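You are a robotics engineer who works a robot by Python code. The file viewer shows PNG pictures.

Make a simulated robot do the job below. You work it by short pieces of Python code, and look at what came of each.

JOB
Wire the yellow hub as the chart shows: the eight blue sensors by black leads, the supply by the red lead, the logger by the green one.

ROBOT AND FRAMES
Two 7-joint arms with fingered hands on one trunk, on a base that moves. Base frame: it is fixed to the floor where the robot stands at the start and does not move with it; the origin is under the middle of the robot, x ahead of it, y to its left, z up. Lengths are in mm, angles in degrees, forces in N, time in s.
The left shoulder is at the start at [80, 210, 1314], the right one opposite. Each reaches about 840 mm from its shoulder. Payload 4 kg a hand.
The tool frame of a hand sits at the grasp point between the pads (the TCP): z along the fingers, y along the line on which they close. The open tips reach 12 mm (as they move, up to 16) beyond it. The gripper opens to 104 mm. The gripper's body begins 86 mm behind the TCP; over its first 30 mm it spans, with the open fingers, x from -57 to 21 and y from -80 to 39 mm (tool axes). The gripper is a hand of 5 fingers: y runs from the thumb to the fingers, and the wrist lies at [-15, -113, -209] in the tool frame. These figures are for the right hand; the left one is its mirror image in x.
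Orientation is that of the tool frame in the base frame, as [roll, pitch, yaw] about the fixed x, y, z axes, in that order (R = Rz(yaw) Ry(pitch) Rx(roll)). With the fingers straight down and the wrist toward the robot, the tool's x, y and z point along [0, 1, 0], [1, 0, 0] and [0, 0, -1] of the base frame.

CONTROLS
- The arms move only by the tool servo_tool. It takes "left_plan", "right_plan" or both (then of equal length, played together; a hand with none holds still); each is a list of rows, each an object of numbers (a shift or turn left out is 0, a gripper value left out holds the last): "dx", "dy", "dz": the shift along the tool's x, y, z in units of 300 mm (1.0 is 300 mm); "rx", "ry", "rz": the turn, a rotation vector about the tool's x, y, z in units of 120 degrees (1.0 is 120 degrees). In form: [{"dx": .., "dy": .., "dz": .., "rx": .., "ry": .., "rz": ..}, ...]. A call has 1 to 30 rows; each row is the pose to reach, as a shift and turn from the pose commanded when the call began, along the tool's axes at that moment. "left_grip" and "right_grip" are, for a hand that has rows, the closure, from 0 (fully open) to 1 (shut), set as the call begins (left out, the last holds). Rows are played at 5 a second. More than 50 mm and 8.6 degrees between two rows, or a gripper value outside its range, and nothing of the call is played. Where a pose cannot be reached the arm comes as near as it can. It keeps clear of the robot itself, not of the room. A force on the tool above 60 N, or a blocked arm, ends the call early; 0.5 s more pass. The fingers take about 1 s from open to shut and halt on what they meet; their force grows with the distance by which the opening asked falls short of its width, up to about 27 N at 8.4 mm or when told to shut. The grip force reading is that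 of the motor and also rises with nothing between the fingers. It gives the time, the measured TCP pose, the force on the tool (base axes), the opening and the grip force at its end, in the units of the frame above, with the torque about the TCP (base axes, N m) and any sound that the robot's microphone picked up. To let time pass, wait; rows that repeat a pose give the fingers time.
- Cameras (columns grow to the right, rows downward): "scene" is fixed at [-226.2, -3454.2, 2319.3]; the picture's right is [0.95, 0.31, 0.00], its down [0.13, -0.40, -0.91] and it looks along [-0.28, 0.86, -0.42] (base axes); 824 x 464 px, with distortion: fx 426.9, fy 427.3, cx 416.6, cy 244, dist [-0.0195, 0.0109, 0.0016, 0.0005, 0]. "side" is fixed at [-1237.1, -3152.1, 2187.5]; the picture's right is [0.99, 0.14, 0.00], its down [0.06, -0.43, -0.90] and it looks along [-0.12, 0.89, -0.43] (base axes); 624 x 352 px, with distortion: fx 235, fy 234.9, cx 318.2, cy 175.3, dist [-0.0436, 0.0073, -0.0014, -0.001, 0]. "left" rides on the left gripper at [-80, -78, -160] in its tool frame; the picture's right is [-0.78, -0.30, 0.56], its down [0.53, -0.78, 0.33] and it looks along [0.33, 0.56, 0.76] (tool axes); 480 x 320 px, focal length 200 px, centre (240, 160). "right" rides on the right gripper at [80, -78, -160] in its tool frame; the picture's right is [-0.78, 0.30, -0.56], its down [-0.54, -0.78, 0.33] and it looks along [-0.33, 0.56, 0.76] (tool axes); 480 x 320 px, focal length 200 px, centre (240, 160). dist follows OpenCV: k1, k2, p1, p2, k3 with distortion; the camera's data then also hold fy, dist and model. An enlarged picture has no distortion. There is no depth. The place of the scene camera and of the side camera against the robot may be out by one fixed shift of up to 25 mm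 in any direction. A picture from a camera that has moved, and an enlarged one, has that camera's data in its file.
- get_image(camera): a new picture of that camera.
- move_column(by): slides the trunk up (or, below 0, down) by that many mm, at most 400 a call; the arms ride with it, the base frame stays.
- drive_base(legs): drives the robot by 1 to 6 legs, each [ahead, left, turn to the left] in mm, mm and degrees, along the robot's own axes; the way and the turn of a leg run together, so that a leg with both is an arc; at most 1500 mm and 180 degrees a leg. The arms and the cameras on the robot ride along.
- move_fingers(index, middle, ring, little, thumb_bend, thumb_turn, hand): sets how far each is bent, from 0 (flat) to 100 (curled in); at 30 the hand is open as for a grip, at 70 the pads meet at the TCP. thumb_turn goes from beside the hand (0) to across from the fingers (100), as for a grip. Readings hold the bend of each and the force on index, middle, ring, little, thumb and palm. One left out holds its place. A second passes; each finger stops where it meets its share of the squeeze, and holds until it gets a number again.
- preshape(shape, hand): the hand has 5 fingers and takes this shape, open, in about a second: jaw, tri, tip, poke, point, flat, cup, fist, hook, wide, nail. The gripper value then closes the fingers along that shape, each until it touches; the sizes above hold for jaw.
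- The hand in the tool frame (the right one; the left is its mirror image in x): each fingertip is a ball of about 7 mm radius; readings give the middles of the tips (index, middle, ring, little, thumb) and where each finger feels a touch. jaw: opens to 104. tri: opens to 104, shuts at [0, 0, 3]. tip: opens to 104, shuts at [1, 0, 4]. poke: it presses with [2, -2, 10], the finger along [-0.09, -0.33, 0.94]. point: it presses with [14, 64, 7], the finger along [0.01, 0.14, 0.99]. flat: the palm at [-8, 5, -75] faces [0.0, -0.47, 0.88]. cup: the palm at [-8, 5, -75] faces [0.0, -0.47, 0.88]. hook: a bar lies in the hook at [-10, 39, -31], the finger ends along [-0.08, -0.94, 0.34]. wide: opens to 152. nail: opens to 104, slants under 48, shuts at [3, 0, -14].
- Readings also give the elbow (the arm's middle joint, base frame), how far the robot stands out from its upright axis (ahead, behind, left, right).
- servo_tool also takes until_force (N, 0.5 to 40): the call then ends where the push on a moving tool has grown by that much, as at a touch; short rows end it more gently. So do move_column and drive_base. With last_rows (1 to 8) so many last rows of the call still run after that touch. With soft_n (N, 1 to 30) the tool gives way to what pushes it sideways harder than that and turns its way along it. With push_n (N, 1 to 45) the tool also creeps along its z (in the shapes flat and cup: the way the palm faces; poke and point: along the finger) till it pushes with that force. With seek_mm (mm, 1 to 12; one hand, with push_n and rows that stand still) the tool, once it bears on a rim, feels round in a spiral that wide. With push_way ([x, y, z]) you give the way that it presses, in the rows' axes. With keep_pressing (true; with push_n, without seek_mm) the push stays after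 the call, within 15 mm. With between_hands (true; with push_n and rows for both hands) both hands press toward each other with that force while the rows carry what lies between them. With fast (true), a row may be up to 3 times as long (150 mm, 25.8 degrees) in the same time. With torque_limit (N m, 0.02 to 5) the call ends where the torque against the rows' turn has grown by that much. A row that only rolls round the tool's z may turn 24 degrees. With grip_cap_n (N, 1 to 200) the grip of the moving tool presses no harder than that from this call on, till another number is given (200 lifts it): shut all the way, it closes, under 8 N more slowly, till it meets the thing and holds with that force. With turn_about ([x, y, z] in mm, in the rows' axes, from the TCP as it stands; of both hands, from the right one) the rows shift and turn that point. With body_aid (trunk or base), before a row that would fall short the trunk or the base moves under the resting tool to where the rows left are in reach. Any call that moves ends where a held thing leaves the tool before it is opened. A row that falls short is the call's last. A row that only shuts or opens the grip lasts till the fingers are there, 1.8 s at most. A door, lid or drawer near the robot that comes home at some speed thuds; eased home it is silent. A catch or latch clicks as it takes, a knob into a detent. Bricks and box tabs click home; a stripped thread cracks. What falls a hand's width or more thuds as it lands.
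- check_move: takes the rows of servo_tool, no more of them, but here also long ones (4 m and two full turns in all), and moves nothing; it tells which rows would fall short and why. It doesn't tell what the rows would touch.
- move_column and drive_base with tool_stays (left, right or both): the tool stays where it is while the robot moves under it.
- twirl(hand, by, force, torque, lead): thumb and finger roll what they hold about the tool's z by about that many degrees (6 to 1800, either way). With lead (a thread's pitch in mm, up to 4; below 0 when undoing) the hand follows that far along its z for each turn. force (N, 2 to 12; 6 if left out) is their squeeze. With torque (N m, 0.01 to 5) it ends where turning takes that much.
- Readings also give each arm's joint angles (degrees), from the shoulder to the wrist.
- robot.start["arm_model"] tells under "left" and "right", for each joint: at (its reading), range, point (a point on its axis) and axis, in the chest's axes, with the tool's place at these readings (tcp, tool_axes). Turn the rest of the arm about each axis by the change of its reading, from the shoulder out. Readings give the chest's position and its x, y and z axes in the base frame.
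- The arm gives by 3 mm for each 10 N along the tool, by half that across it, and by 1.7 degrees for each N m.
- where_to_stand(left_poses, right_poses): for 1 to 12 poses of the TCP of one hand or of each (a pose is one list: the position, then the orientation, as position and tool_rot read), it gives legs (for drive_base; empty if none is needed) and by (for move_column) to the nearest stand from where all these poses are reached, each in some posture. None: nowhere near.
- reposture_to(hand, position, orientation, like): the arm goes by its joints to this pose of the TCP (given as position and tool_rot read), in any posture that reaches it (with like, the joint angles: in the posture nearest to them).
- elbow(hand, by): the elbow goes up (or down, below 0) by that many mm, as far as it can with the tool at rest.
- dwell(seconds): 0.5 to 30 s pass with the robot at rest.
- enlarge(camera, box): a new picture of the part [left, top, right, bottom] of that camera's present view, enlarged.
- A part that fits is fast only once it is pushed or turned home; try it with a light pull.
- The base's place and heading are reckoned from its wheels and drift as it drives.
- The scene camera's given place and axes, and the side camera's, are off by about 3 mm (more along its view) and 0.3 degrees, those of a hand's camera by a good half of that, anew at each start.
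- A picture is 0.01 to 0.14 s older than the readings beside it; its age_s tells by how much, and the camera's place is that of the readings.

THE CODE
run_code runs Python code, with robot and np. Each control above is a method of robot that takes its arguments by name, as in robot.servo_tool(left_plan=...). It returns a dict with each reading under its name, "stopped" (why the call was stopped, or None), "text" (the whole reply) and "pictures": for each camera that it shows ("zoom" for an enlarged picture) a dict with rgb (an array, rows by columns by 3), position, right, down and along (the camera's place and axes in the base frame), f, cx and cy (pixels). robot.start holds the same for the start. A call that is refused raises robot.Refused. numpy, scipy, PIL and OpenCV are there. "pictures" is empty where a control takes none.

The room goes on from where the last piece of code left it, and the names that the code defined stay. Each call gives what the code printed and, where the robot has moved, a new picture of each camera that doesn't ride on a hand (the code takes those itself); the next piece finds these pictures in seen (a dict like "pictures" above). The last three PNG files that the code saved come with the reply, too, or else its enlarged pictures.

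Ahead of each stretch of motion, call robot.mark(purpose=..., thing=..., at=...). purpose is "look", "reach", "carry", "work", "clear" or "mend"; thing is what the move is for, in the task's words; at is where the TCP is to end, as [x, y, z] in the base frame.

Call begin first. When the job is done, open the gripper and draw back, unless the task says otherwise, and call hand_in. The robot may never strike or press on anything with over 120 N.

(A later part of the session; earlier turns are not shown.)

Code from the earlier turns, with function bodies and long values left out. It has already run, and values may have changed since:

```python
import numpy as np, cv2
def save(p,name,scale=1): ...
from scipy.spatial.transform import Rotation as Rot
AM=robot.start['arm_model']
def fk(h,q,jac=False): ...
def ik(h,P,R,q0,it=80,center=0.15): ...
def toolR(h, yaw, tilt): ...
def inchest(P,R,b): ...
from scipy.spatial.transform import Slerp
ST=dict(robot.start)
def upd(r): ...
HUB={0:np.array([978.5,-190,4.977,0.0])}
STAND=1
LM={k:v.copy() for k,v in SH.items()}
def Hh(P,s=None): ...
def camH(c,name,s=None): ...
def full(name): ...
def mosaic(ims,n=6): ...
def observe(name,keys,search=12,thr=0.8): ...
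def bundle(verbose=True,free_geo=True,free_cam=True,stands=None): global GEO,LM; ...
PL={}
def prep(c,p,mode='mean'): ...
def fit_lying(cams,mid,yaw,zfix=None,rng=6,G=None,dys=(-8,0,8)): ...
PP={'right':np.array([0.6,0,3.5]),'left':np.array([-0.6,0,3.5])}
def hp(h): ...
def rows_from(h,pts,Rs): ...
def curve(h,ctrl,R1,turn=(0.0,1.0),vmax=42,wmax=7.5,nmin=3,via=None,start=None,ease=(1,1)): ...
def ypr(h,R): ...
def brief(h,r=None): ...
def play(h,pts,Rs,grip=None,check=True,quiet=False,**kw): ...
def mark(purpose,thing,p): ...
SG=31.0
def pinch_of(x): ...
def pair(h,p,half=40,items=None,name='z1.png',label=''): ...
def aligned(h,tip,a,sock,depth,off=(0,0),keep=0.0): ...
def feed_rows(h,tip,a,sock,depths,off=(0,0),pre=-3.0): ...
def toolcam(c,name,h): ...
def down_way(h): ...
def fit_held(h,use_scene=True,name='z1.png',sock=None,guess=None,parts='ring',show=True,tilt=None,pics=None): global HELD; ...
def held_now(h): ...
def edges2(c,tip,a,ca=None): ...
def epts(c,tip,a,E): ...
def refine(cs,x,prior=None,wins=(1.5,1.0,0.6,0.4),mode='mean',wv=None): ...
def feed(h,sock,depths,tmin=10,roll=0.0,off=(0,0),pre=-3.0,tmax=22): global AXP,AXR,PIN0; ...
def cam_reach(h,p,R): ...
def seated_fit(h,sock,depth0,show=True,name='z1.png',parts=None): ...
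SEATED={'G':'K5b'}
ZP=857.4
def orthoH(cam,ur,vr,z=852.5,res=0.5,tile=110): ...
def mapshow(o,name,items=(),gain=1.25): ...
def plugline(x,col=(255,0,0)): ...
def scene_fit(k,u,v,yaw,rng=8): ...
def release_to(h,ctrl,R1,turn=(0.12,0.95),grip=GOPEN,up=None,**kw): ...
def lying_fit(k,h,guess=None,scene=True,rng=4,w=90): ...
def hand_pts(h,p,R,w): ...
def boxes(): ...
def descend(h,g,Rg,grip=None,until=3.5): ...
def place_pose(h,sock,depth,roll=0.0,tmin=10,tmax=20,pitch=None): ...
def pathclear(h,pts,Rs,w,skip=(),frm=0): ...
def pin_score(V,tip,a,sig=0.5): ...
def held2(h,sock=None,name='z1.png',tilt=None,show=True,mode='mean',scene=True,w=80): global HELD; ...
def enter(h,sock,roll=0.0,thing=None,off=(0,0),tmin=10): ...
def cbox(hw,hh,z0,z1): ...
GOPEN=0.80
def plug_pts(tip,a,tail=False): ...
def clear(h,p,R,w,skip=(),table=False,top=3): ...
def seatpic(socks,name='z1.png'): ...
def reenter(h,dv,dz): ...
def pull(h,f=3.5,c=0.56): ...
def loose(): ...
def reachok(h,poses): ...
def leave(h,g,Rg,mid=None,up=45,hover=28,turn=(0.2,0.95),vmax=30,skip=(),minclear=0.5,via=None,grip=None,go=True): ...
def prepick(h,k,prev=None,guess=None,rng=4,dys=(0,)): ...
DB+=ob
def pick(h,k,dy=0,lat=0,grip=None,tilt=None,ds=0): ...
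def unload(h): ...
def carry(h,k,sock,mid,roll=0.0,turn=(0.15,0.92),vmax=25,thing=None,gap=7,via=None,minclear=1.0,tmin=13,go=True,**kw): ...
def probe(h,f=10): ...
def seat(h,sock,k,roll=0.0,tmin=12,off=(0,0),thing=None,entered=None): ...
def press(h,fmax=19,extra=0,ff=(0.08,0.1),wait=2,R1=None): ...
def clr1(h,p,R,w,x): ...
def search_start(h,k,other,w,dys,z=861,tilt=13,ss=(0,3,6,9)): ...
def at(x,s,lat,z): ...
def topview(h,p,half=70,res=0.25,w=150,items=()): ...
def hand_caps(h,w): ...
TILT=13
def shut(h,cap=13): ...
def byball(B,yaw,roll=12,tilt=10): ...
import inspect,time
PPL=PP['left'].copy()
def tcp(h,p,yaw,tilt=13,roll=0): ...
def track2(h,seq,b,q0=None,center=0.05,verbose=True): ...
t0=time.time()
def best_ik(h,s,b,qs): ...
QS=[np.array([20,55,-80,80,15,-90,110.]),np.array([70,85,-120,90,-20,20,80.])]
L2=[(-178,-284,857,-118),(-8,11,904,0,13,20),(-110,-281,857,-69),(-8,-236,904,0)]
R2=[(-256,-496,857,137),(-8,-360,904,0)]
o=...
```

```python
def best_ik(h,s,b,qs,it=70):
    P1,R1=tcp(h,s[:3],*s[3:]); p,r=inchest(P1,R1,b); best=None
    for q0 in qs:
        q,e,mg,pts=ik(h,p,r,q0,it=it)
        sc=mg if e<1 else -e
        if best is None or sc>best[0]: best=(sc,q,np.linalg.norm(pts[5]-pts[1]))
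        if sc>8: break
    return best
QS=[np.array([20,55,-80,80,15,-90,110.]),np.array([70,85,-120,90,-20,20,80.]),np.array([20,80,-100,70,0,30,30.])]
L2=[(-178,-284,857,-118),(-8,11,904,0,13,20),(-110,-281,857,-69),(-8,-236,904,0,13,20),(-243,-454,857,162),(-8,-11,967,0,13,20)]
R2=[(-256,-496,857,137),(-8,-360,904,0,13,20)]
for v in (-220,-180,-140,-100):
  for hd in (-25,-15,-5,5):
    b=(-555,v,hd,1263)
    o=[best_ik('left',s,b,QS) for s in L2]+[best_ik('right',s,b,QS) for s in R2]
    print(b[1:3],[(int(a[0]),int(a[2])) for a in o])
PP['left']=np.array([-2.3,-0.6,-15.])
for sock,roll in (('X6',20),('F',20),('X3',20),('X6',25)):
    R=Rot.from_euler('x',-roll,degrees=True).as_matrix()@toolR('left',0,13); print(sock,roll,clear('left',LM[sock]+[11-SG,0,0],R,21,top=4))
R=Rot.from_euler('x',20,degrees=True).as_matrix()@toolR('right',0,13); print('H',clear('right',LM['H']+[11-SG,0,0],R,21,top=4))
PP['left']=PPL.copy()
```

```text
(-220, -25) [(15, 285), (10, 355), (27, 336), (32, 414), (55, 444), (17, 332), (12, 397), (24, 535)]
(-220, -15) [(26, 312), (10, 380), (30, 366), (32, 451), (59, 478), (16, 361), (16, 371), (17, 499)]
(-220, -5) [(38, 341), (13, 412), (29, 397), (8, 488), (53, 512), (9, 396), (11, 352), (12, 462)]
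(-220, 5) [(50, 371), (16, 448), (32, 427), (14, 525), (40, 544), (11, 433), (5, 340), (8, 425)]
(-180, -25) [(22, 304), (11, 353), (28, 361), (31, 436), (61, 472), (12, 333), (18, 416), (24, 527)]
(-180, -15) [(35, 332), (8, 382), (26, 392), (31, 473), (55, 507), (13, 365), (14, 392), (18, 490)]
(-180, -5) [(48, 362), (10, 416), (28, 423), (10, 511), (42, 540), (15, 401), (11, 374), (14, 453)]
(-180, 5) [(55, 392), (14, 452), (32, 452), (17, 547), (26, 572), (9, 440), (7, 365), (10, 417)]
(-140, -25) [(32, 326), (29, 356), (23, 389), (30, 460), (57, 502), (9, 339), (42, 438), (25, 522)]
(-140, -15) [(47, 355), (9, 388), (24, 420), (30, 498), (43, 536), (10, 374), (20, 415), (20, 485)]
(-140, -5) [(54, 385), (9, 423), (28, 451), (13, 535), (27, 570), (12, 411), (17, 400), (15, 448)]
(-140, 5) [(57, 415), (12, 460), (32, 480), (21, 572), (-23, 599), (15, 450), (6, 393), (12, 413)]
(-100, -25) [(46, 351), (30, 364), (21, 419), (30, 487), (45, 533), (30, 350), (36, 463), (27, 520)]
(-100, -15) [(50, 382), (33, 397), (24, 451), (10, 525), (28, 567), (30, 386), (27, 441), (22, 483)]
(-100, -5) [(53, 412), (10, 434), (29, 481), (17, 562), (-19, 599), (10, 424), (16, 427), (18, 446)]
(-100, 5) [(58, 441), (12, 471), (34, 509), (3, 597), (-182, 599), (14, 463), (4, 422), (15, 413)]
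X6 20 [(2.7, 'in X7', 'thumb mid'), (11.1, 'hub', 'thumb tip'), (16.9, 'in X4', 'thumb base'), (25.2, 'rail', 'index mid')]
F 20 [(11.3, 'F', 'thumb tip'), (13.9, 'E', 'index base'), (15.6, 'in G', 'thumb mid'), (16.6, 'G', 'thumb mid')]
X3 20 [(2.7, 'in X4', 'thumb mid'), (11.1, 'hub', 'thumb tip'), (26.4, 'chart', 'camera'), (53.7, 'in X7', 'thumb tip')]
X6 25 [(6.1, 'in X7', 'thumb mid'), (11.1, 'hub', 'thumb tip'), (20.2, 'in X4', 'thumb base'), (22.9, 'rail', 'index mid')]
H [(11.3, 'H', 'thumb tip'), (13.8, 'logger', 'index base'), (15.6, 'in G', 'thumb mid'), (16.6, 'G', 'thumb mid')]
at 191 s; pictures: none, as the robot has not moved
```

```python
L3=[(-178,-284,857,-118),(-8,11,904,0,13,22),(-110,-281,857,-69),(-8,-236,904,0,13,15),(-243,-452,857,187),(-8,-11,967,0,13,22),(-398,294,857,-72),(-8,54,904,0,13,22),(-355,283,857,-97),(-8,360,904,0,13,0),(-183,259,857,-33),(-8,32,967,0,13,22),(-8,298,904,0,13,0)]
for b in [(-555,-135,-20,1263),(-555,-100,-20,1263),(-555,-110,-15,1263),(-555,-100,-25,1263)]:
    o=[best_ik('left',s,b,QS) for s in L3]; print(b[1:3],[(int(a[0]),int(a[2])) for a in o])
b=(-555,-110,-20,1263)
for s in [(-330,-600,960,20),(-330,-620,960,40),(-350,-650,960,20),(-380,-680,960,10)]:
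    track2('right',[s],b)
print(ST.keys())
print(ST['stands out'] if 'stands out' in ST else [ (k,ST[k]) for k in ST if 'stand' in k])
c=full('scene'); save(c,'z2.png',1.6)
```

```text
(-135, -20) [(41, 344), (9, 371), (23, 408), (27, 496), (61, 477), (10, 355), (-567, 291), (8, 366), (-341, 308), (23, 433), (-65, 288), (14, 348), (27, 407)]
(-100, -20) [(49, 366), (32, 378), (23, 435), (26, 520), (56, 504), (31, 365), (-562, 277), (10, 369), (-359, 276), (25, 417), (-59, 274), (11, 353), (24, 395)]
(-110, -15) [(50, 375), (9, 392), (24, 443), (26, 532), (53, 513), (9, 380), (-497, 274), (8, 384), (-273, 301), (29, 429), (-4, 282), (12, 369), (23, 408)]
(-100, -25) [(46, 351), (31, 362), (21, 419), (26, 501), (61, 487), (32, 347), (-606, 295), (9, 355), (-452, 264), (21, 412), (-78, 268), (10, 337), (25, 387)]
   [-330 -600  960   20] err 0.0 margin 7 wrist 248 [  99.   79. -117.  124.   26.  -62.  100.] elbow [-709. -583. 1216.]
   [-330 -620  960   40] err 0.0 margin 2 wrist 284 [ 105.   84. -115.  116.   44.  -39.   67.] elbow [-734. -569. 1240.]
   [-350 -650  960   20] err 0.0 margin 2 wrist 278 [ 105.   82. -115.  117.   33.  -52.   90.] elbow [-734. -568. 1231.]
   [-380 -680  960   10] err 5.3 margin 0 wrist 286 [ 107.   83. -115.  115.   33.  -54.   96.] elbow [-743. -562. 1236.]
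dict_keys(['stopped', 'text', 'time_s', 'left_position', 'left_tool_rot', 'left_ft_force', 'left_wrist_torque', 'left_width', 'left_grasp_force', 'left_shape', 'left_bend', 'left_finger forces', 'left_fingertips', 'left_joint angles', 'left_elbow', 'right_position', 'right_tool_rot', 'right_ft_force', 'right_wrist_torque', 'right_width', 'right_grasp_force', 'right_shape', 'right_bend', 'right_finger forces', 'right_fingertips', 'right_joint angles', 'right_elbow', 'trunk travel left (down, up)', 'robot x, y, heading', 'stands out', 'chest position', 'chest axes', 'pictures', 'arm_model', "right joints allow a turn about the tool's z of", 'right_touch', 'stopped in row 8 (right hand)', 'left_mean force', 'right_mean force', 'stopped in row 1 (right hand)', 'stopped in row 12 (right hand)', 'heard', 'stopped in row 9 (right hand)', 'stopped in row 10 (right hand)', 'stopped in row 13 (right hand)', 'stopped in row 7 (right hand)', 'stopped in row 5 (right hand)'])
[521.0, 270.0, 336.0, 553.0]
at 191 s; pictures: z2.png
```

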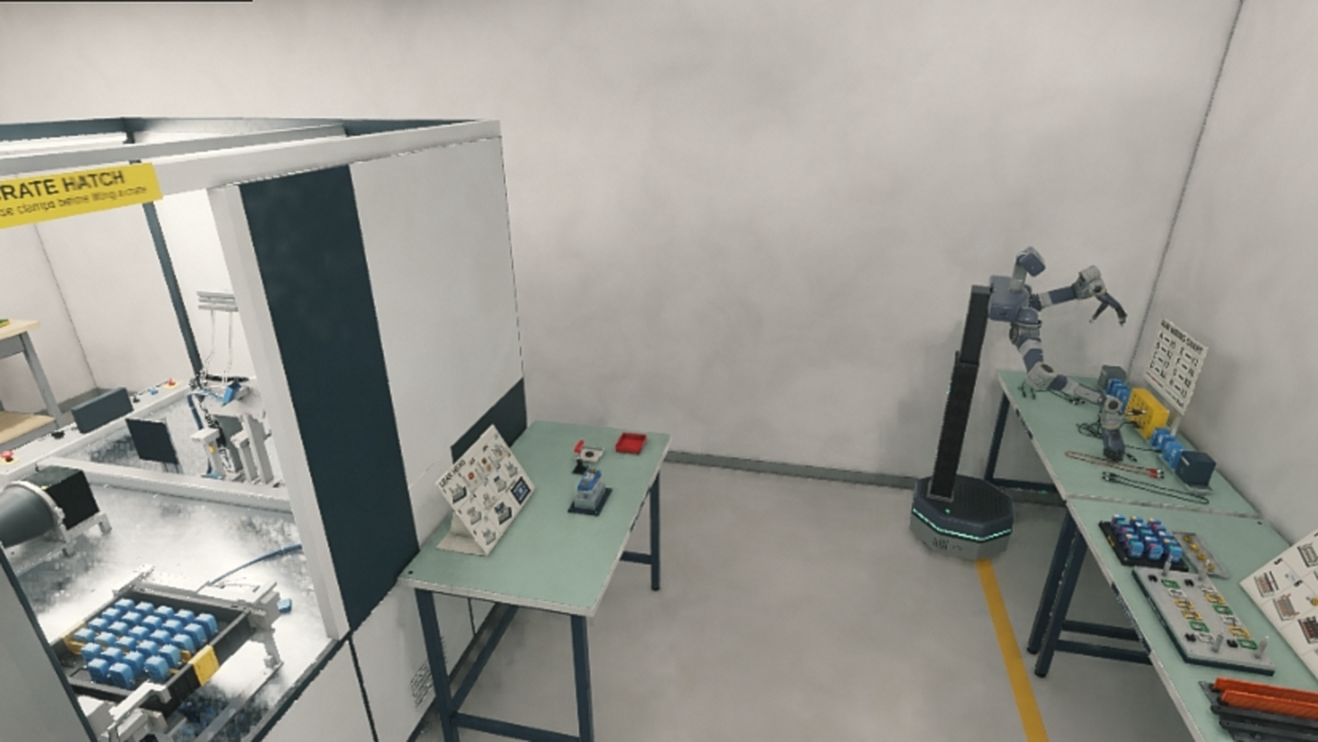

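```python
QS=[np.array([20,55,-80,80,15,-90,110.]),np.array([70,85,-120,90,-20,20,80.]),np.array([20,80,-100,70,0,30,30.]),np.array([80,40,-110,110,20,-60,70.])]
L3=[(-398,294,857,-72),(-355,283,857,-97),(-8,54,904,0,13,22),(-8,360,904,0,13,10),(-183,259,857,-33),(-8,32,967,0,13,22),(-8,298,904,0,13,10)]
for u in (-555,-600):
 for v in (-20,80,180):
  for hd in (-10,10,25):
    b=(u,v,hd,1263); o=[best_ik('left',s,b,QS,it=50) for s in L3]; print(b[:3],[(int(a[0]),int(a[2])) for a in o])
```

```text
(-555, -20, -10) [(-492, 188), (-243, 247), (10, 425), (20, 414), (4, 263), (8, 416), (14, 402)]
(-555, -20, 10) [(-186, 217), (-36, 272), (16, 500), (24, 475), (24, 308), (8, 494), (19, 469)]
(-555, -20, 25) [(-44, 249), (6, 288), (26, 554), (31, 530), (34, 352), (18, 549), (27, 525)]
(-555, 80, -10) [(-389, 262), (-437, 272), (9, 470), (11, 400), (9, 273), (29, 468), (8, 404)]
(-555, 80, 10) [(-550, 320), (-129, 218), (19, 544), (17, 469), (20, 325), (12, 543), (13, 476)]
(-555, 80, 25) [(-208, 189), (-6, 251), (6, 595), (25, 525), (24, 368), (7, 594), (22, 532)]
(-555, 180, -10) [(-212, 265), (-298, 271), (12, 531), (28, 410), (6, 316), (10, 533), (29, 429)]
(-555, 180, 10) [(-123, 238), (-145, 213), (-41, 599), (12, 484), (14, 370), (-58, 599), (11, 503)]
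(-555, 180, 25) [(-54, 240), (-1, 251), (-243, 599), (21, 539), (15, 409), (-249, 599), (22, 557)]
(-600, -20, -10) [(-478, 202), (-154, 267), (12, 464), (24, 454), (14, 289), (14, 457), (18, 444)]
(-600, -20, 10) [(-94, 242), (1, 285), (23, 540), (30, 517), (33, 341), (15, 534), (25, 511)]
(-600, -20, 25) [(1, 262), (11, 308), (6, 595), (25, 572), (35, 388), (12, 590), (28, 568)]
(-600, 80, -10) [(-378, 261), (-221, 193), (13, 506), (15, 442), (19, 298), (13, 504), (11, 445)]
(-600, 80, 10) [(-319, 149), (-38, 245), (19, 581), (23, 511), (25, 357), (20, 580), (20, 518)]
(-600, 80, 25) [(-69, 234), (9, 274), (-193, 599), (28, 568), (25, 403), (-188, 599), (24, 574)]
(-600, 180, -10) [(-174, 234), (-693, 131), (20, 563), (9, 451), (13, 338), (14, 565), (8, 468)]
(-600, 180, 10) [(-85, 232), (-34, 243), (-201, 599), (19, 525), (15, 398), (-208, 599), (19, 543)]
(-600, 180, 25) [(0, 255), (10, 274), (-332, 599), (19, 581), (19, 441), (-335, 599), (2, 598)]
at 191 s; pictures: none, as the robot has not moved
```

```python
QS=[np.array([20,55,-80,80,15,-90,110.]),np.array([80,40,-110,110,20,-60,70.]),np.array([70,85,-120,90,-20,20,80.])]
L3=[(-398,294,857,-72),(-355,283,857,-97),(-8,54,904,0,13,22),(-8,360,904,0,13,10),(-183,259,857,-33),(-8,32,967,0,13,22),(-8,298,904,0,13,10),(-8,11,904,0,13,22),(-8,-236,904,0,13,25),(-8,-11,967,0,13,22)]
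for u in (-545,-590):
 for v in (-260,-180,-100):
  for hd in (10,20,30):
    b=(u,v,hd,1263); o=[best_ik('left',s,b,QS,it=50) for s in L3]; print(b[:3],[(int(a[0]),int(a[2])) for a in o])
```

```text
(-545, -260, 10) [(-17, 417), (4, 453), (23, 458), (33, 558), (12, 381), (16, 440), (41, 526), (20, 455), (16, 506), (14, 439)]
(-545, -260, 20) [(7, 413), (14, 454), (27, 495), (15, 587), (27, 401), (19, 479), (34, 556), (24, 492), (23, 542), (17, 478)]
(-545, -260, 30) [(21, 419), (22, 465), (32, 533), (-147, 599), (47, 428), (24, 518), (11, 591), (30, 530), (23, 576), (22, 517)]
(-545, -180, 10) [(-65, 348), (1, 385), (18, 456), (39, 517), (15, 338), (12, 441), (33, 492), (16, 460), (20, 546), (10, 448)]
(-545, -180, 20) [(2, 348), (10, 388), (23, 493), (38, 548), (27, 361), (15, 480), (36, 525), (21, 498), (20, 580), (14, 487)]
(-545, -180, 30) [(3, 354), (16, 400), (28, 531), (17, 584), (48, 390), (20, 519), (32, 561), (27, 535), (-102, 599), (19, 525)]
(-545, -100, 10) [(-122, 283), (-10, 324), (15, 467), (31, 485), (22, 310), (8, 457), (25, 469), (14, 478), (7, 594), (17, 470)]
(-545, -100, 20) [(-12, 291), (0, 328), (20, 504), (35, 519), (33, 336), (13, 495), (29, 504), (20, 515), (-169, 599), (13, 508)]
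(-545, -100, 30) [(6, 297), (2, 341), (27, 541), (34, 556), (43, 366), (19, 532), (35, 542), (27, 551), (-260, 599), (19, 544)]
(-590, -260, 10) [(2, 417), (10, 459), (27, 501), (8, 594), (19, 407), (20, 484), (31, 563), (25, 498), (24, 545), (18, 483)]
(-590, -260, 20) [(8, 417), (14, 464), (32, 538), (-161, 599), (39, 430), (24, 523), (6, 595), (30, 536), (19, 581), (22, 522)]
(-590, -260, 30) [(14, 427), (32, 479), (23, 576), (-271, 599), (59, 459), (30, 562), (-186, 599), (24, 574), (-125, 599), (29, 561)]
(-590, -180, 10) [(-7, 352), (7, 393), (23, 498), (35, 555), (21, 367), (16, 485), (38, 531), (22, 502), (19, 582), (14, 491)]
(-590, -180, 20) [(3, 353), (9, 400), (29, 536), (14, 587), (40, 393), (21, 525), (29, 566), (28, 540), (-131, 599), (20, 530)]
(-590, -180, 30) [(4, 364), (25, 416), (24, 574), (-159, 599), (52, 424), (28, 563), (-44, 599), (22, 578), (-243, 599), (28, 569)]
(-590, -100, 10) [(-48, 292), (0, 332), (21, 509), (36, 526), (26, 341), (14, 499), (30, 511), (21, 519), (-174, 599), (13, 512)]
(-590, -100, 20) [(4, 297), (2, 342), (28, 546), (32, 560), (42, 370), (20, 538), (35, 547), (28, 557), (-274, 599), (20, 550)]
(-590, -100, 30) [(11, 309), (24, 360), (18, 583), (2, 598), (43, 402), (23, 576), (17, 585), (9, 593), (-344, 599), (15, 587)]
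at 191 s; pictures: none, as the robot has not moved
```

```python
B2=(-545,-235,21,1263)
SC=camH(full('scene'),'scene')['position']; print(SC)
def armpts(h,q,b):
    p,r,J,pts=fk(h,q,True); Rb=Rot.from_euler('z',b[2],degrees=True).as_matrix(); f=lambda x:Rb@(x+[6,0,0])+[b[0],b[1],b[3]]
    return [f(pts[1]),f(pts[3]),f(pts[5]),f(p)]
def occl(A,T):
    P=np.vstack([np.linspace(A[i],A[i+1],12) for i in range(3)]); d=SC-T; d/=np.linalg.norm(d); w=P-T; return int(np.linalg.norm(w-np.outer(w@d,d),axis=1).min()-55)
TG={k:LM[k] for k in ('X6','F','X3','X5','X2','B','A')}; TG.update({k:PL[k][:3] for k in ('K6a','K6b','K7a','K1b')})
print(list(TG))
for s in [(-60,-640,1150,40),(-100,-680,1100,40),(-120,-700,1050,45),(-60,-720,1200,50),(-150,-720,1000,40),(-30,-560,1100,40),(-220,-760,1000,40)]:
    o=track2('right',[s],B2); A=armpts('right',o[0][2],B2); print('      ',[occl(A,T) for T in TG.values()])
print('left'); o=track2('left',[(-178,-284,950,-118),(-178,-284,857,-118),(-100,-100,950,-50),(-8,11,904,0,13,22),(-100,-200,960,-40),(-110,-281,857,-69),(-8,-236,904,0,13,22),(-200,-350,960,-90),(-243,-452,857,187),(-200,-200,1000,-90),(-8,-11,967,0,13,22),(-300,200,1000,-40),(-398,294,857,-72),(-200,200,950,-30),(-8,54,904,0,13,22),(-300,200,1000,-50),(-355,283,857,-97),(-200,330,950,-40),(-8,360,904,0,13,10),(-183,259,857,-33),(-8,32,967,0,13,22)],B2)
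```

```text
[-1489.21844669 -3134.83127643  2315.64596511]
['X6', 'F', 'X3', 'X5', 'X2', 'B', 'A', 'K6a', 'K6b', 'K7a', 'K1b']
   [ -60 -640 1150   40] err 88.7 margin 0 wrist 288 [107.  86. -70. 115.  65. -84.  68.] elbow [-391. -699. 1234.]
       [-14, 94, -34, -31, -52, -33, -36, 99, 93, 158, 51]
   [-100 -680 1100   40] err 268.8 margin 0 wrist 228 [ 107.  122. -100.  128.   78.  -33.   72.] elbow [-395. -654. 1424.]
       [66, 34, 36, 72, 43, 37, 14, 135, 186, 237, 71]
   [-120 -700 1050   45] err 119.0 margin 0 wrist 293 [ 107.  124. -136.  114.   64.   -7.   91.] elbow [-391. -641. 1443.]
       [30, -3, -1, 33, 2, 41, 18, 90, 145, 179, 71]
   [ -60 -720 1200   50] err 32.1 margin 0 wrist 378 [107.  76. -48.  94.  65. -95.  34.] elbow [-387. -688. 1180.]
       [-39, 66, -42, -40, -25, -18, -24, 63, 49, 115, 40]
   [-150 -720 1000   40] err 128.3 margin 0 wrist 294 [ 107.  120. -138.  114.   24.  -14.  122.] elbow [-389. -653. 1425.]
       [14, -15, -17, 18, -12, 36, 14, 78, 132, 168, 71]
   [ -30 -560 1100   40] err 0.0 margin 1 wrist 269 [106.  94. -87. 119.  58. -77.  93.] elbow [-384. -700. 1285.]
       [10, 71, -16, -6, -34, -48, -50, 139, 139, 204, 65]
   [-220 -760 1000   40] err 338.4 margin 0 wrist 247 [ 107.  119. -135.  124.   -7.   -2.  126.] elbow [-390. -655. 1422.]
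       [-4, -51, -33, 1, -27, 30, 13, 35, 95, 127, 71]
left
   [-178 -284  950 -118] err 0.0 margin 47 wrist 363 [   2.   69. -100.   98.   42.  -53.   65.] elbow [-292.  119. 1159.]
   [-178 -284  857 -118] err 0.0 margin 42 wrist 405 [   2.   56. -105.   88.   30.  -44.   63.] elbow [-319.  109. 1100.]
   [-100 -100  950  -50] err 0.0 margin 21 wrist 362 [ 12.  48. -82.  98.  10. -94.  97.] elbow [-367.  128. 1061.]
   [ -8  11 904   0  13  22] err 0.0 margin 23 wrist 496 [  3.  52. -55.  61.  22. -92. 117.] elbow [-338.  100. 1072.]
   [-100 -200  960  -40] err 0.0 margin 9 wrist 420 [ -16.   53.  -72.   84.   11. -106.  114.] elbow [-310.   31. 1078.]
   [-110 -281  857  -69] err 0.0 margin 38 wrist 457 [-19.  46. -81.  73.   7. -76. 101.] elbow [-329.   21. 1054.]
   [  -8 -236  904    0   13   22] err 0.0 margin 24 wrist 562 [-38.  62. -44.  34.  19. -90. 136.] elbow [-292.  -70. 1111.]
   [-200 -350  960  -90] err 0.0 margin 26 wrist 382 [-25.  46. -72.  93.  10. -88.  84.] elbow [-329.   -4. 1052.]
   [-243 -452  857  187] err 0.0 margin 49 wrist 524 [-37.  55. -74.  51.  81. -49. -26.] elbow [-305.  -56. 1086.]
   [-200 -200 1000  -90] err 0.0 margin 23 wrist 276 [ 10.  41. -79. 118.  16. -92.  67.] elbow [-387.  110. 1035.]
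   [ -8 -11 967   0  13  22] err 0.0 margin 12 wrist 483 [  -2.   56.  -47.   65.   20. -102.  117.] elbow [-321.   85. 1083.]
   [-300  200 1000  -40] err 1.9 margin 0 wrist 217 [107.  31. -90. 130.  27. -86.  36.] elbow [-655.  103. 1007.]
   [-398  294  857  -72] err 18.0 margin 0 wrist 392 [ 107.   78. -126.   91.  118.  -27.  -43.] elbow [-738.  215. 1210.]
   [-200  200  950  -30] err 229.6 margin 0 wrist 253 [  34.  118. -147.  123.  164.   48.   -9.] elbow [-407.  209. 1421.]
   [ -8  54 904   0  13  22] err 0.1 margin 5 wrist 497 [   2.   96. -141.   61.  103.  -50.  133.] elbow [-275.  118. 1313.]
   [-300  200 1000  -50] err 0.0 margin 16 wrist 230 [  89.  107. -123.  127.   35.  -31.   97.] elbow [-656.  253. 1361.]
   [-355  283  857  -97] err 7.7 margin 0 wrist 434 [  80.   93. -147.   80.    3.   33.   81.] elbow [-609.  284. 1293.]
   [-200  330  950  -40] err 0.0 margin 4 wrist 388 [  59.  108. -143.   92.   40.  -15.  116.] elbow [-506.  271. 1370.]
   [ -8 360 904   0  13  10] err 0.0 margin 22 wrist 577 [  22.   79. -114.   25.   80.  -53.   90.] elbow [-339.  208. 1214.]
   [-183  259  857  -33] err 0.0 margin 23 wrist 390 [  65.   74. -123.   91.   23.  -45.  107.] elbow [-541.  284. 1192.]
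   [ -8  32 967   0  13  22] err 0.0 margin 24 wrist 482 [ 12.  72. -80.  66.  50. -90. 127.] elbow [-317.  165. 1165.]
at 191 s; pictures: none, as the robot has not moved
```

```python
B1=(-586,246.9,-9.9,1263)
def rebase(p,R,bf,bt):
    """pose seen from stand bf -> the hub pose that is the same to the robot at stand bt"""
    Rf=Rot.from_euler('z',bf[2],degrees=True).as_matrix(); Rt=Rot.from_euler('z',bt[2],degrees=True).as_matrix()
    return Rt@Rf.T@(np.asarray(p,float)-[bf[0],bf[1],0])+[bt[0],bt[1],0],Rt@Rf.T@R
for s in [(60,-760,1240,45),(60,-700,1230,45),(70,-650,1200,45),(40,-720,1280,60),(70,-620,1250,50),(70,-700,1150,45),(20,-680,1250,70)]:
    p,_=rebase(s[:3],np.eye(3),B2,B1); y=s[3]-B2[2]+B1[2]
    o=track2('right',[(-184,-292,930,9,9,20),(*p,y,13,20)],B1,verbose=False); A=armpts('right',o[-1][2],B2); print(s,p.round(0),'err %.0f mg %d'%o[-1][:2],o[-1][2].round(0),A[1].round(0),[occl(A,T) for T in TG.values()])
```

```text
(60, -760, 1240, 45) [-336. -514. 1240.] err 0 mg 19 [ 82. 105. -71.  32.  87. -93.  25.] [-267. -663. 1335.] [72, 144, 31, 61, 20, 0, -15, 208, 223, 289, 71]
(60, -700, 1230, 45) [-306. -463. 1230.] err 0 mg 20 [ 86. 103. -71.  51.  88. -93.  39.] [-287. -674. 1324.] [58, 131, 17, 48, 7, -6, -19, 191, 208, 272, 71]
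(70, -650, 1200, 45) [-271. -425. 1200.] err 0 mg 20 [ 86. 100. -73.  62.  87. -90.  49.] [-286. -676. 1311.] [47, 118, 6, 37, -2, -11, -23, 178, 198, 260, 71]
(40, -720, 1280, 60) [-333. -470. 1280.] err 0 mg 15 [ 83. 108. -67.  37.  91. -99.  15.] [-276. -663. 1349.] [82, 157, 42, 70, 30, 4, -11, 219, 231, 298, 71]
(70, -620, 1250, 50) [-256. -399. 1250.] err 0 mg 18 [ 83. 105. -69.  60.  90. -95.  47.] [-273. -666. 1335.] [71, 144, 31, 60, 20, 0, -15, 207, 222, 288, 71]
(70, -700, 1150, 45) [-297. -468. 1150.] err 0 mg 19 [ 88.  95. -76.  56.  85. -84.  41.] [-292. -682. 1286.] [23, 95, -17, 16, -24, -23, -32, 152, 172, 234, 71]
(20, -680, 1250, 70) [-330. -425. 1250.] err 0 mg 16 [ 90. 103. -66.  54.  96. -98.  16.] [-305. -680. 1326.] [53, 132, 13, 43, 3, -8, -21, 186, 202, 265, 71]
at 191 s; pictures: none, as the robot has not moved
```

```python
h='right'; p0,R0=hp(h); e=np.array([-300,-455,1265.]); _,Re=tcp(h,e,12,12,20)
pts,Rs=curve(h,[p0+[0,0,120],p0+[-30,-40,260],e],Re,vmax=46)
print(len(pts),np.round(pts[:4],0))
mark('clear','black lead for sensor F',e)
r=play(h,pts,Rs)
scene_fit('K6b',-181,-289,-118,rng=12); scene_fit('K6a',-108,-287,-69)
o=orthoH('scene',(-470,60),(-600,600),res=0.8); mapshow(o,'m1.png',loose())
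```

```text
13 [[-184. -293.  880.]
 [-185. -294.  910.]
 [-189. -299.  953.]
 [-195. -308.  996.]]
right t=194.9 pinch [-304.2 -454.3 1264.7] yaw/tilt/roll [  8.   11.4 -19.8] F [ 0.2 -0.7 -0.5] T [ 0.02 -0.02  0.01] w 21.0 gf 0.0
   tips [2.6, 18.2, -13.2] [1.8, -18.9, -14.9] ff [0.0, 0.0, 0.0, 0.0, 0.0, 0.0] q [  83  104  -61   50   80 -100   41] elbow [-577. -266. 1324.]
   >> right joints allow a turn about the tool's z of: [0.0, -80.0]
K6b [-178.7 -292.9  857.4 -105.8   -1.9] 0.29
K6a [-108.4 -285.3  857.4  -66.4   -1.8] 0.42
at 195 s; pictures: scene, side, m1.png
```

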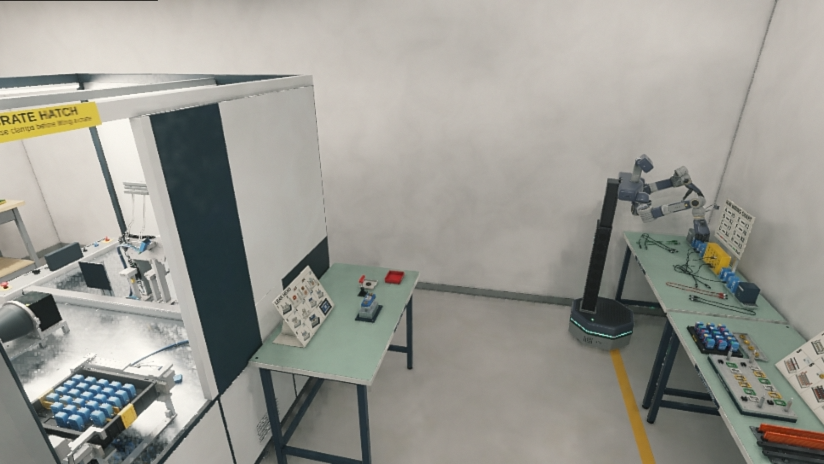

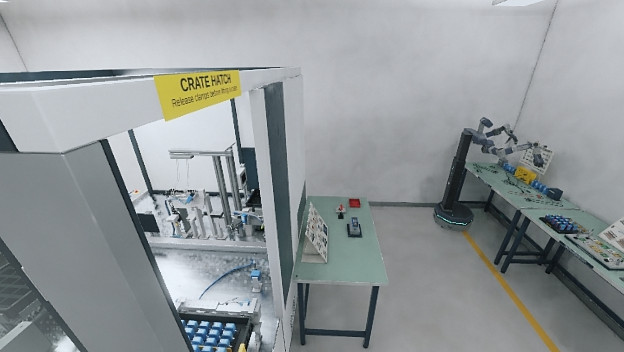

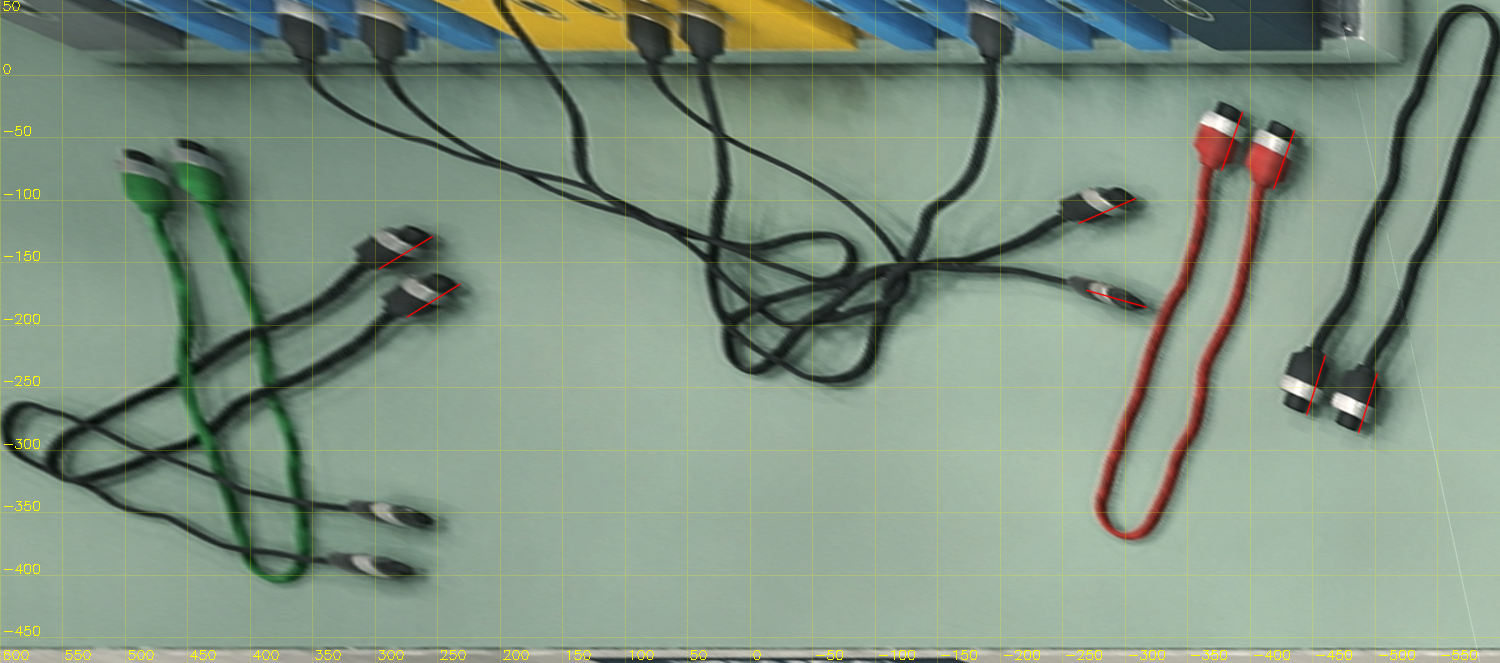

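```python
scene_fit('K2a',-355,277,-97); scene_fit('K2b',-398,288,-97); scene_fit('Ga',-81,431,13); scene_fit('Gb',-90,474,13)
def base_hub():
    x,y,hd=ST['robot x, y, heading']; p=Hh([x,y,0]); return np.array([p[0],p[1],hd-HUB[STAND][2]])
def leg_to(b):
    c=base_hub(); th=np.radians(b[2]-c[2]); a=np.radians(c[2])+th/2; d=np.array([b[0]-c[0],b[1]-c[1]]); k=np.sinc(th/2/np.pi)
    return [round(float((np.cos(a)*d[0]+np.sin(a)*d[1])/k),1),round(float((-np.sin(a)*d[0]+np.cos(a)*d[1])/k),1),round(float(np.degrees(th)),1)]
lg=leg_to(B2); print(base_hub(),lg)
mark('reach','black lead for sensor F',PL['K6b'][:3])
r=upd(robot.drive_base(legs=[lg])); print(r['stopped'],base_hub(),ST['chest position'])
STAND+=1; HUB[STAND]=HUB[STAND-1].copy()
brief('left',r); brief('right')
save(np.hstack([full('left')['rgb'],full('right')['rgb']]),'z1.png',1.5)
```

```text
K2a [-354.3  277.4  857.4  -95.4   -3.1] 0.24
K2b [-395.6  292.9  857.4  -94.    -3.1] 0.22
Ga [-83.9 426.5 857.4  15.1   1.8] 0.38
Gb [-92.  470.6 857.4  12.3   1. ] 0.46
[-586.04173485  246.88867977   -9.89989532] [-5.8, -489.5, 30.9]
None [-546.74801935 -247.6620496    21.10010468] [461.8, -484.0, 1263.4]
left t=199.6 pinch [-143.1 -101.6 1297.3] yaw/tilt/roll [-68.8  -0.2  -0.2] F [ 0.4 -0.5  0.5] T [0.02 0.01 0.01] w 103.6 gf 0.0
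   tips [-5.8, 58.0, 3.5] [-0.1, -59.3, 2.1] ff [0.0, 0.1, 0.0, 0.0, 0.0, 0.0] q [   9  114  -58   90   76 -115   76] elbow [-316.  134. 1378.]
right t=199.6 pinch [  58.2 -703.3 1264.2] yaw/tilt/roll [ 39.   11.4 -19.9] F [-0.7 -0.5  0.4] T [-0.   -0.03 -0.02] w 21.0 gf 0.2
   tips [2.6, 18.2, -13.2] [1.8, -18.9, -14.9] ff [0.1, 0.0, 0.1, 0.0, 0.1, 0.0] q [  79   98  -47   50   63 -107   39] elbow [-247. -671. 1294.]
at 200 s; pictures: scene, side, z1.png
```

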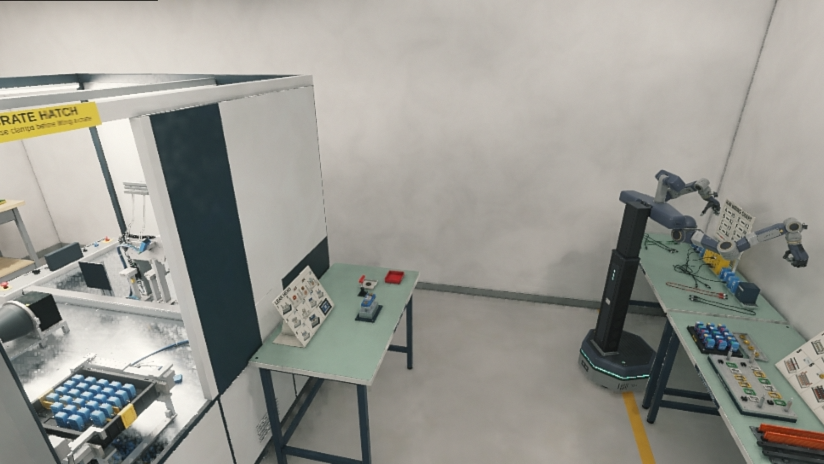

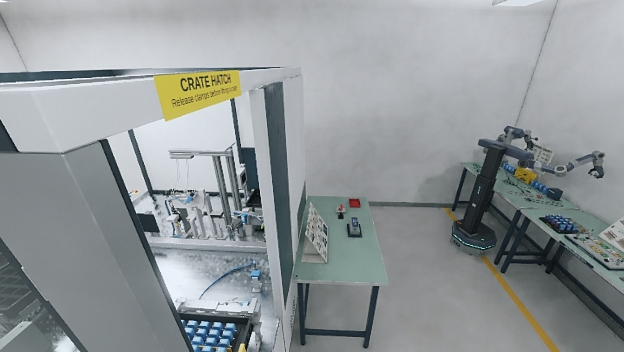

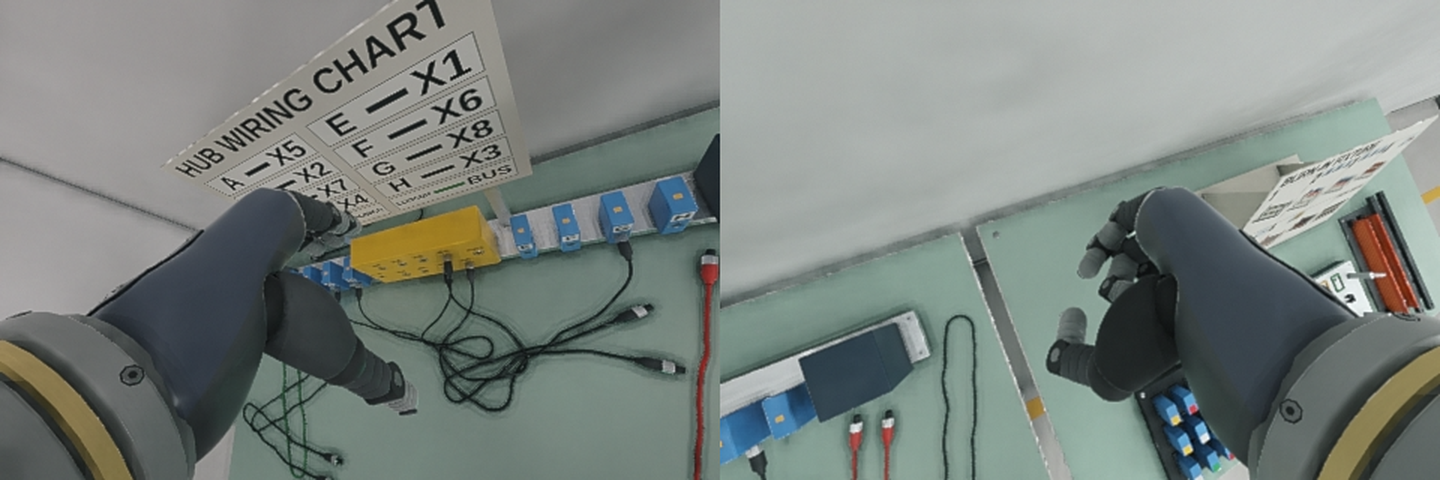

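```python
print(list(LM))
keys=[k for k in LM if k not in SEATED]
ob,ims=observe('left',keys,search=14)
ob2,ims2=observe('right',keys,search=14)
save(mosaic(ims+ims2,8),'z1.png'); print(len(ob),len(ob2))
```

```text
['X1', 'X5', 'X2', 'X6', 'X3', 'X7', 'X4', 'X8', 'POWER', 'BUS', 'SUPPLY', 'LOGGER', 'D', 'ledD', 'C', 'ledC', 'B', 'ledB', 'A', 'ledA', 'E', 'ledE', 'F', 'ledF', 'G', 'ledG', 'H', 'ledH']
left X1 0.87 [-1.2  5. ] | left X5 0.84 [-1.   5.4] | left X2 0.86 [-0.4  4.2] | left X6 0.84 [-0.  4.] | left X3 0.83 [0.4 3. ] | left POWER 0.88 [-2.2  6.6] | left BUS 0.82 [1.4 0.8] | left SUPPLY 0.4 [ 8.4 14.8] | left ledD 0.93 [1.2 2.8] | left ledC 0.94 [1.4 3.2] | left B 0.38 [  8.6 -10.8] | left ledB 0.59 [1.  3.6] | left A 0.29 [ 5.2 10.8] | left ledA 0.33 [ 13.4 -13.6] | left E 0.87 [ 1.8 -0.6] | left ledE 0.92 [ 1.6 -0.4] | left F 0.87 [ 1.6 -2.6] | left ledF 0.92 [ 1.6 -1. ] | left ledG 0.91 [ 1.6 -1.4] | left H 0.83 [ 0.2 -5.8] | left ledH 0.92 [ 1.6 -2. ] | 
right LOGGER 0.33 [-15. -15.] | right ledG 0.64 [ 2.  -1.8] | right H 0.41 [  1.8 -10.8] | right ledH 0.92 [ 2.8 -0.4] | 
16 1
at 200 s; pictures: z1.png
```

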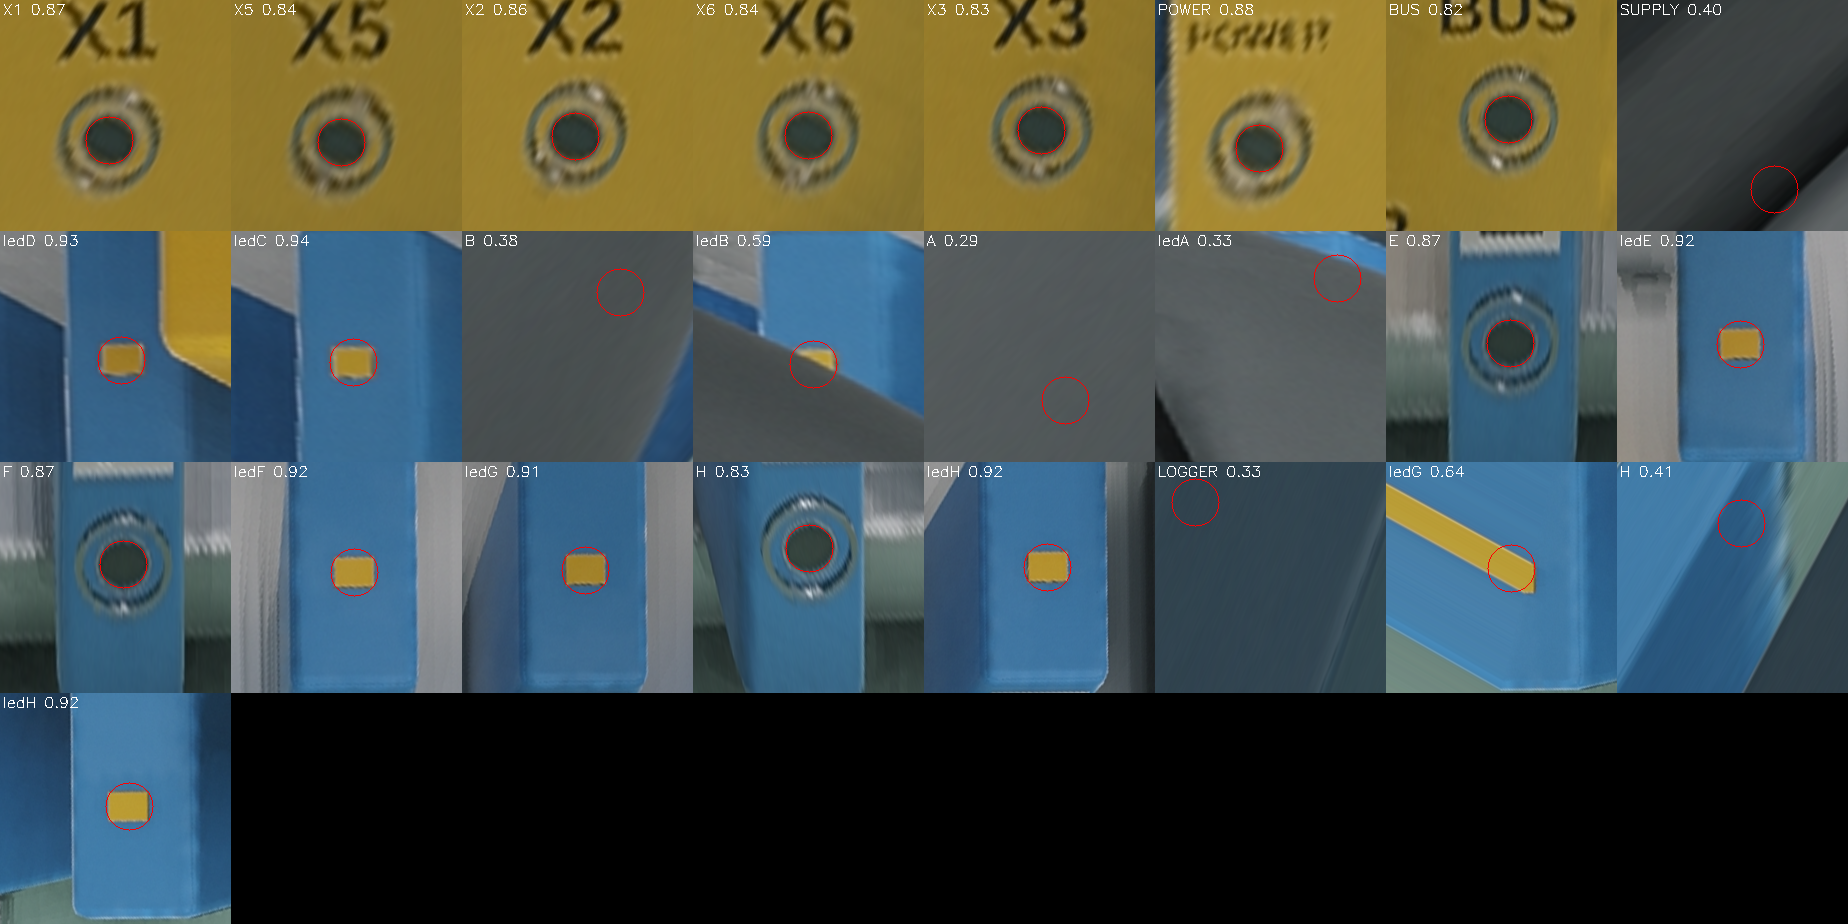

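```python
DB+=ob+ob2; bundle(free_geo=False); print(base_hub())
h='left'
im=lying_fit('K6b',h); im2=lying_fit('K6a',h)
tv=topview(h,np.array([-140,-260,855.]),half=130,res=0.35,w=200,items=loose())
save(np.hstack([tv,cv2.resize(np.vstack([im,im2]),(tv.shape[0]//2,tv.shape[0]))]),'z1.png')
```

```text
n 132 rms 0.09 max 0.43 D GEO [ 42.92 904.55 967.46 103.8  919.48 949.41 173.66  61.89 449.48  23.09 949.91  -0.06] sd z 0.0
left [-0.03 -0.07 -0.01  1.93 -1.96 -0.57] [0.06 0.04 0.05 0.55 0.65 0.39]
right [ 0.15  0.1  -0.07  0.8  -0.66  0.9 ] [0.05 0.04 0.05 0.41 0.41 0.26]
HUB [ 980.36 -192.41    5.58    0.  ] [0.77 0.56 0.08] last pic noise [(('left', 199.6), [-0.01, 0.02, 0.02, 0.16, 0.16, -0.11]), (('right', 199.6), [0.01, -0.03, 0.02, -0.19, -0.14, -0.11])]
[-546.758599   -240.88579243   20.62251171]
K6b two views [-177.9 -294.2  857.3 -106.6   -0.1] 0.29 | hand camera [-177.7 -294.   857.9 -106.7    2.2] good 0.86
K6a two views [-107.4 -286.4  857.3  -69.5    0.1] 0.37 | hand camera [-107.4 -286.3  857.6  -69.6    2.5] good 0.98
at 200 s; pictures: z1.png
```

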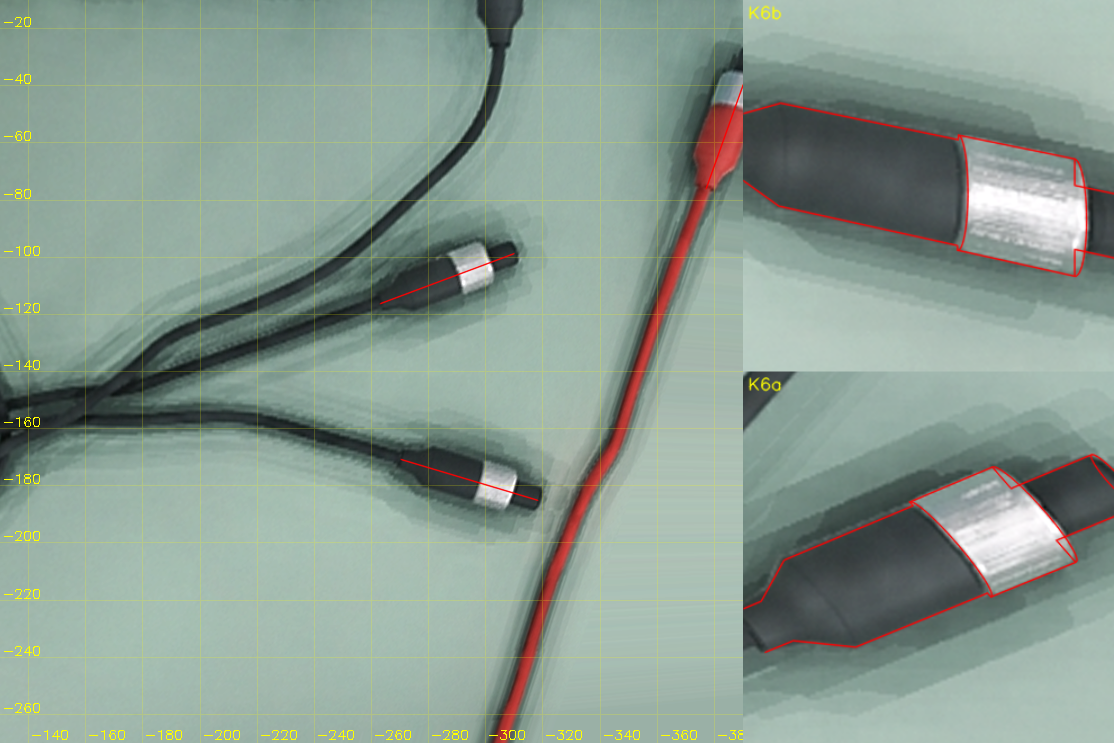

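```python
h='left'; k='K6b'; g=pinch_of(PL[k])
mark('reach','black lead for sensor F',g)
r=upd(robot.preshape(shape='nail',hand='left')); PP['left']=np.array([-2.3,-0.6,-15.])
Rg=toolR(h,PL[k][3],TILT); p0,R0=hp(h)
pts,Rs=curve(h,[p0+[-10,-60,-100],g+[0,0,170],g+[0,0,32]],Rg,turn=(0.05,0.85),vmax=44)
print(len(pts),pathclear(h,pts,Rs,21))
r=play(h,pts,Rs,grip=GOPEN)
ob,ims=observe('left',[k_ for k_ in LM if k_ not in SEATED and -420<LM[k_][1]<120],search=8)
prepick(h,k)
```

```text
14 [(21.2, 'K6b', 'thumb tip', 13), (28.9, 'in G', 'index base', 13), (33.1, 'K6a', 'index mid', 13)]
left t=204.6 pinch [-176.9 -287.6  889.2] yaw/tilt/roll [-106.4   12.8   -0. ] F [-0.5 -0.8  0.4] T [-0.03  0.01  0.  ] w 21.1 gf 0.0
   tips [-2.7, 16.8, -14.7] [-1.8, -17.8, -14.7] ff [0.1, 0.0, 0.1, 0.1, 0.1, 0.1] q [  -1   63 -106   94   26  -54   84] elbow [-300.   98. 1132.]
   >> left joints allow a turn about the tool's z of: [360.0, -150.0]
left BUS 0.91 [-1.4  1.6] | left E 0.94 [-1.4  2. ] | left ledE 0.91 [1.6 5.2] | left F 0.93 [-1.  2.] | left ledF 0.89 [0.6 5.4] | left ledG 0.87 [-0.2  5.6] | left H 0.92 [-0.6  2.2] | left ledH 0.88 [-1.4  5.8] | 
K6b two views [-179.6 -293.6  857.2 -106.2   -0.6] 0.28 | hand camera [-179.9 -293.4  857.7 -106.6    0.3] good 0.93
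footprint 0 [(15.0, 'K6a', 'index base'), (33.7, 'in G', 'index base'), (85.8, 'R1', 'index base')]
at 205 s; pictures: scene, side, z1.png
```

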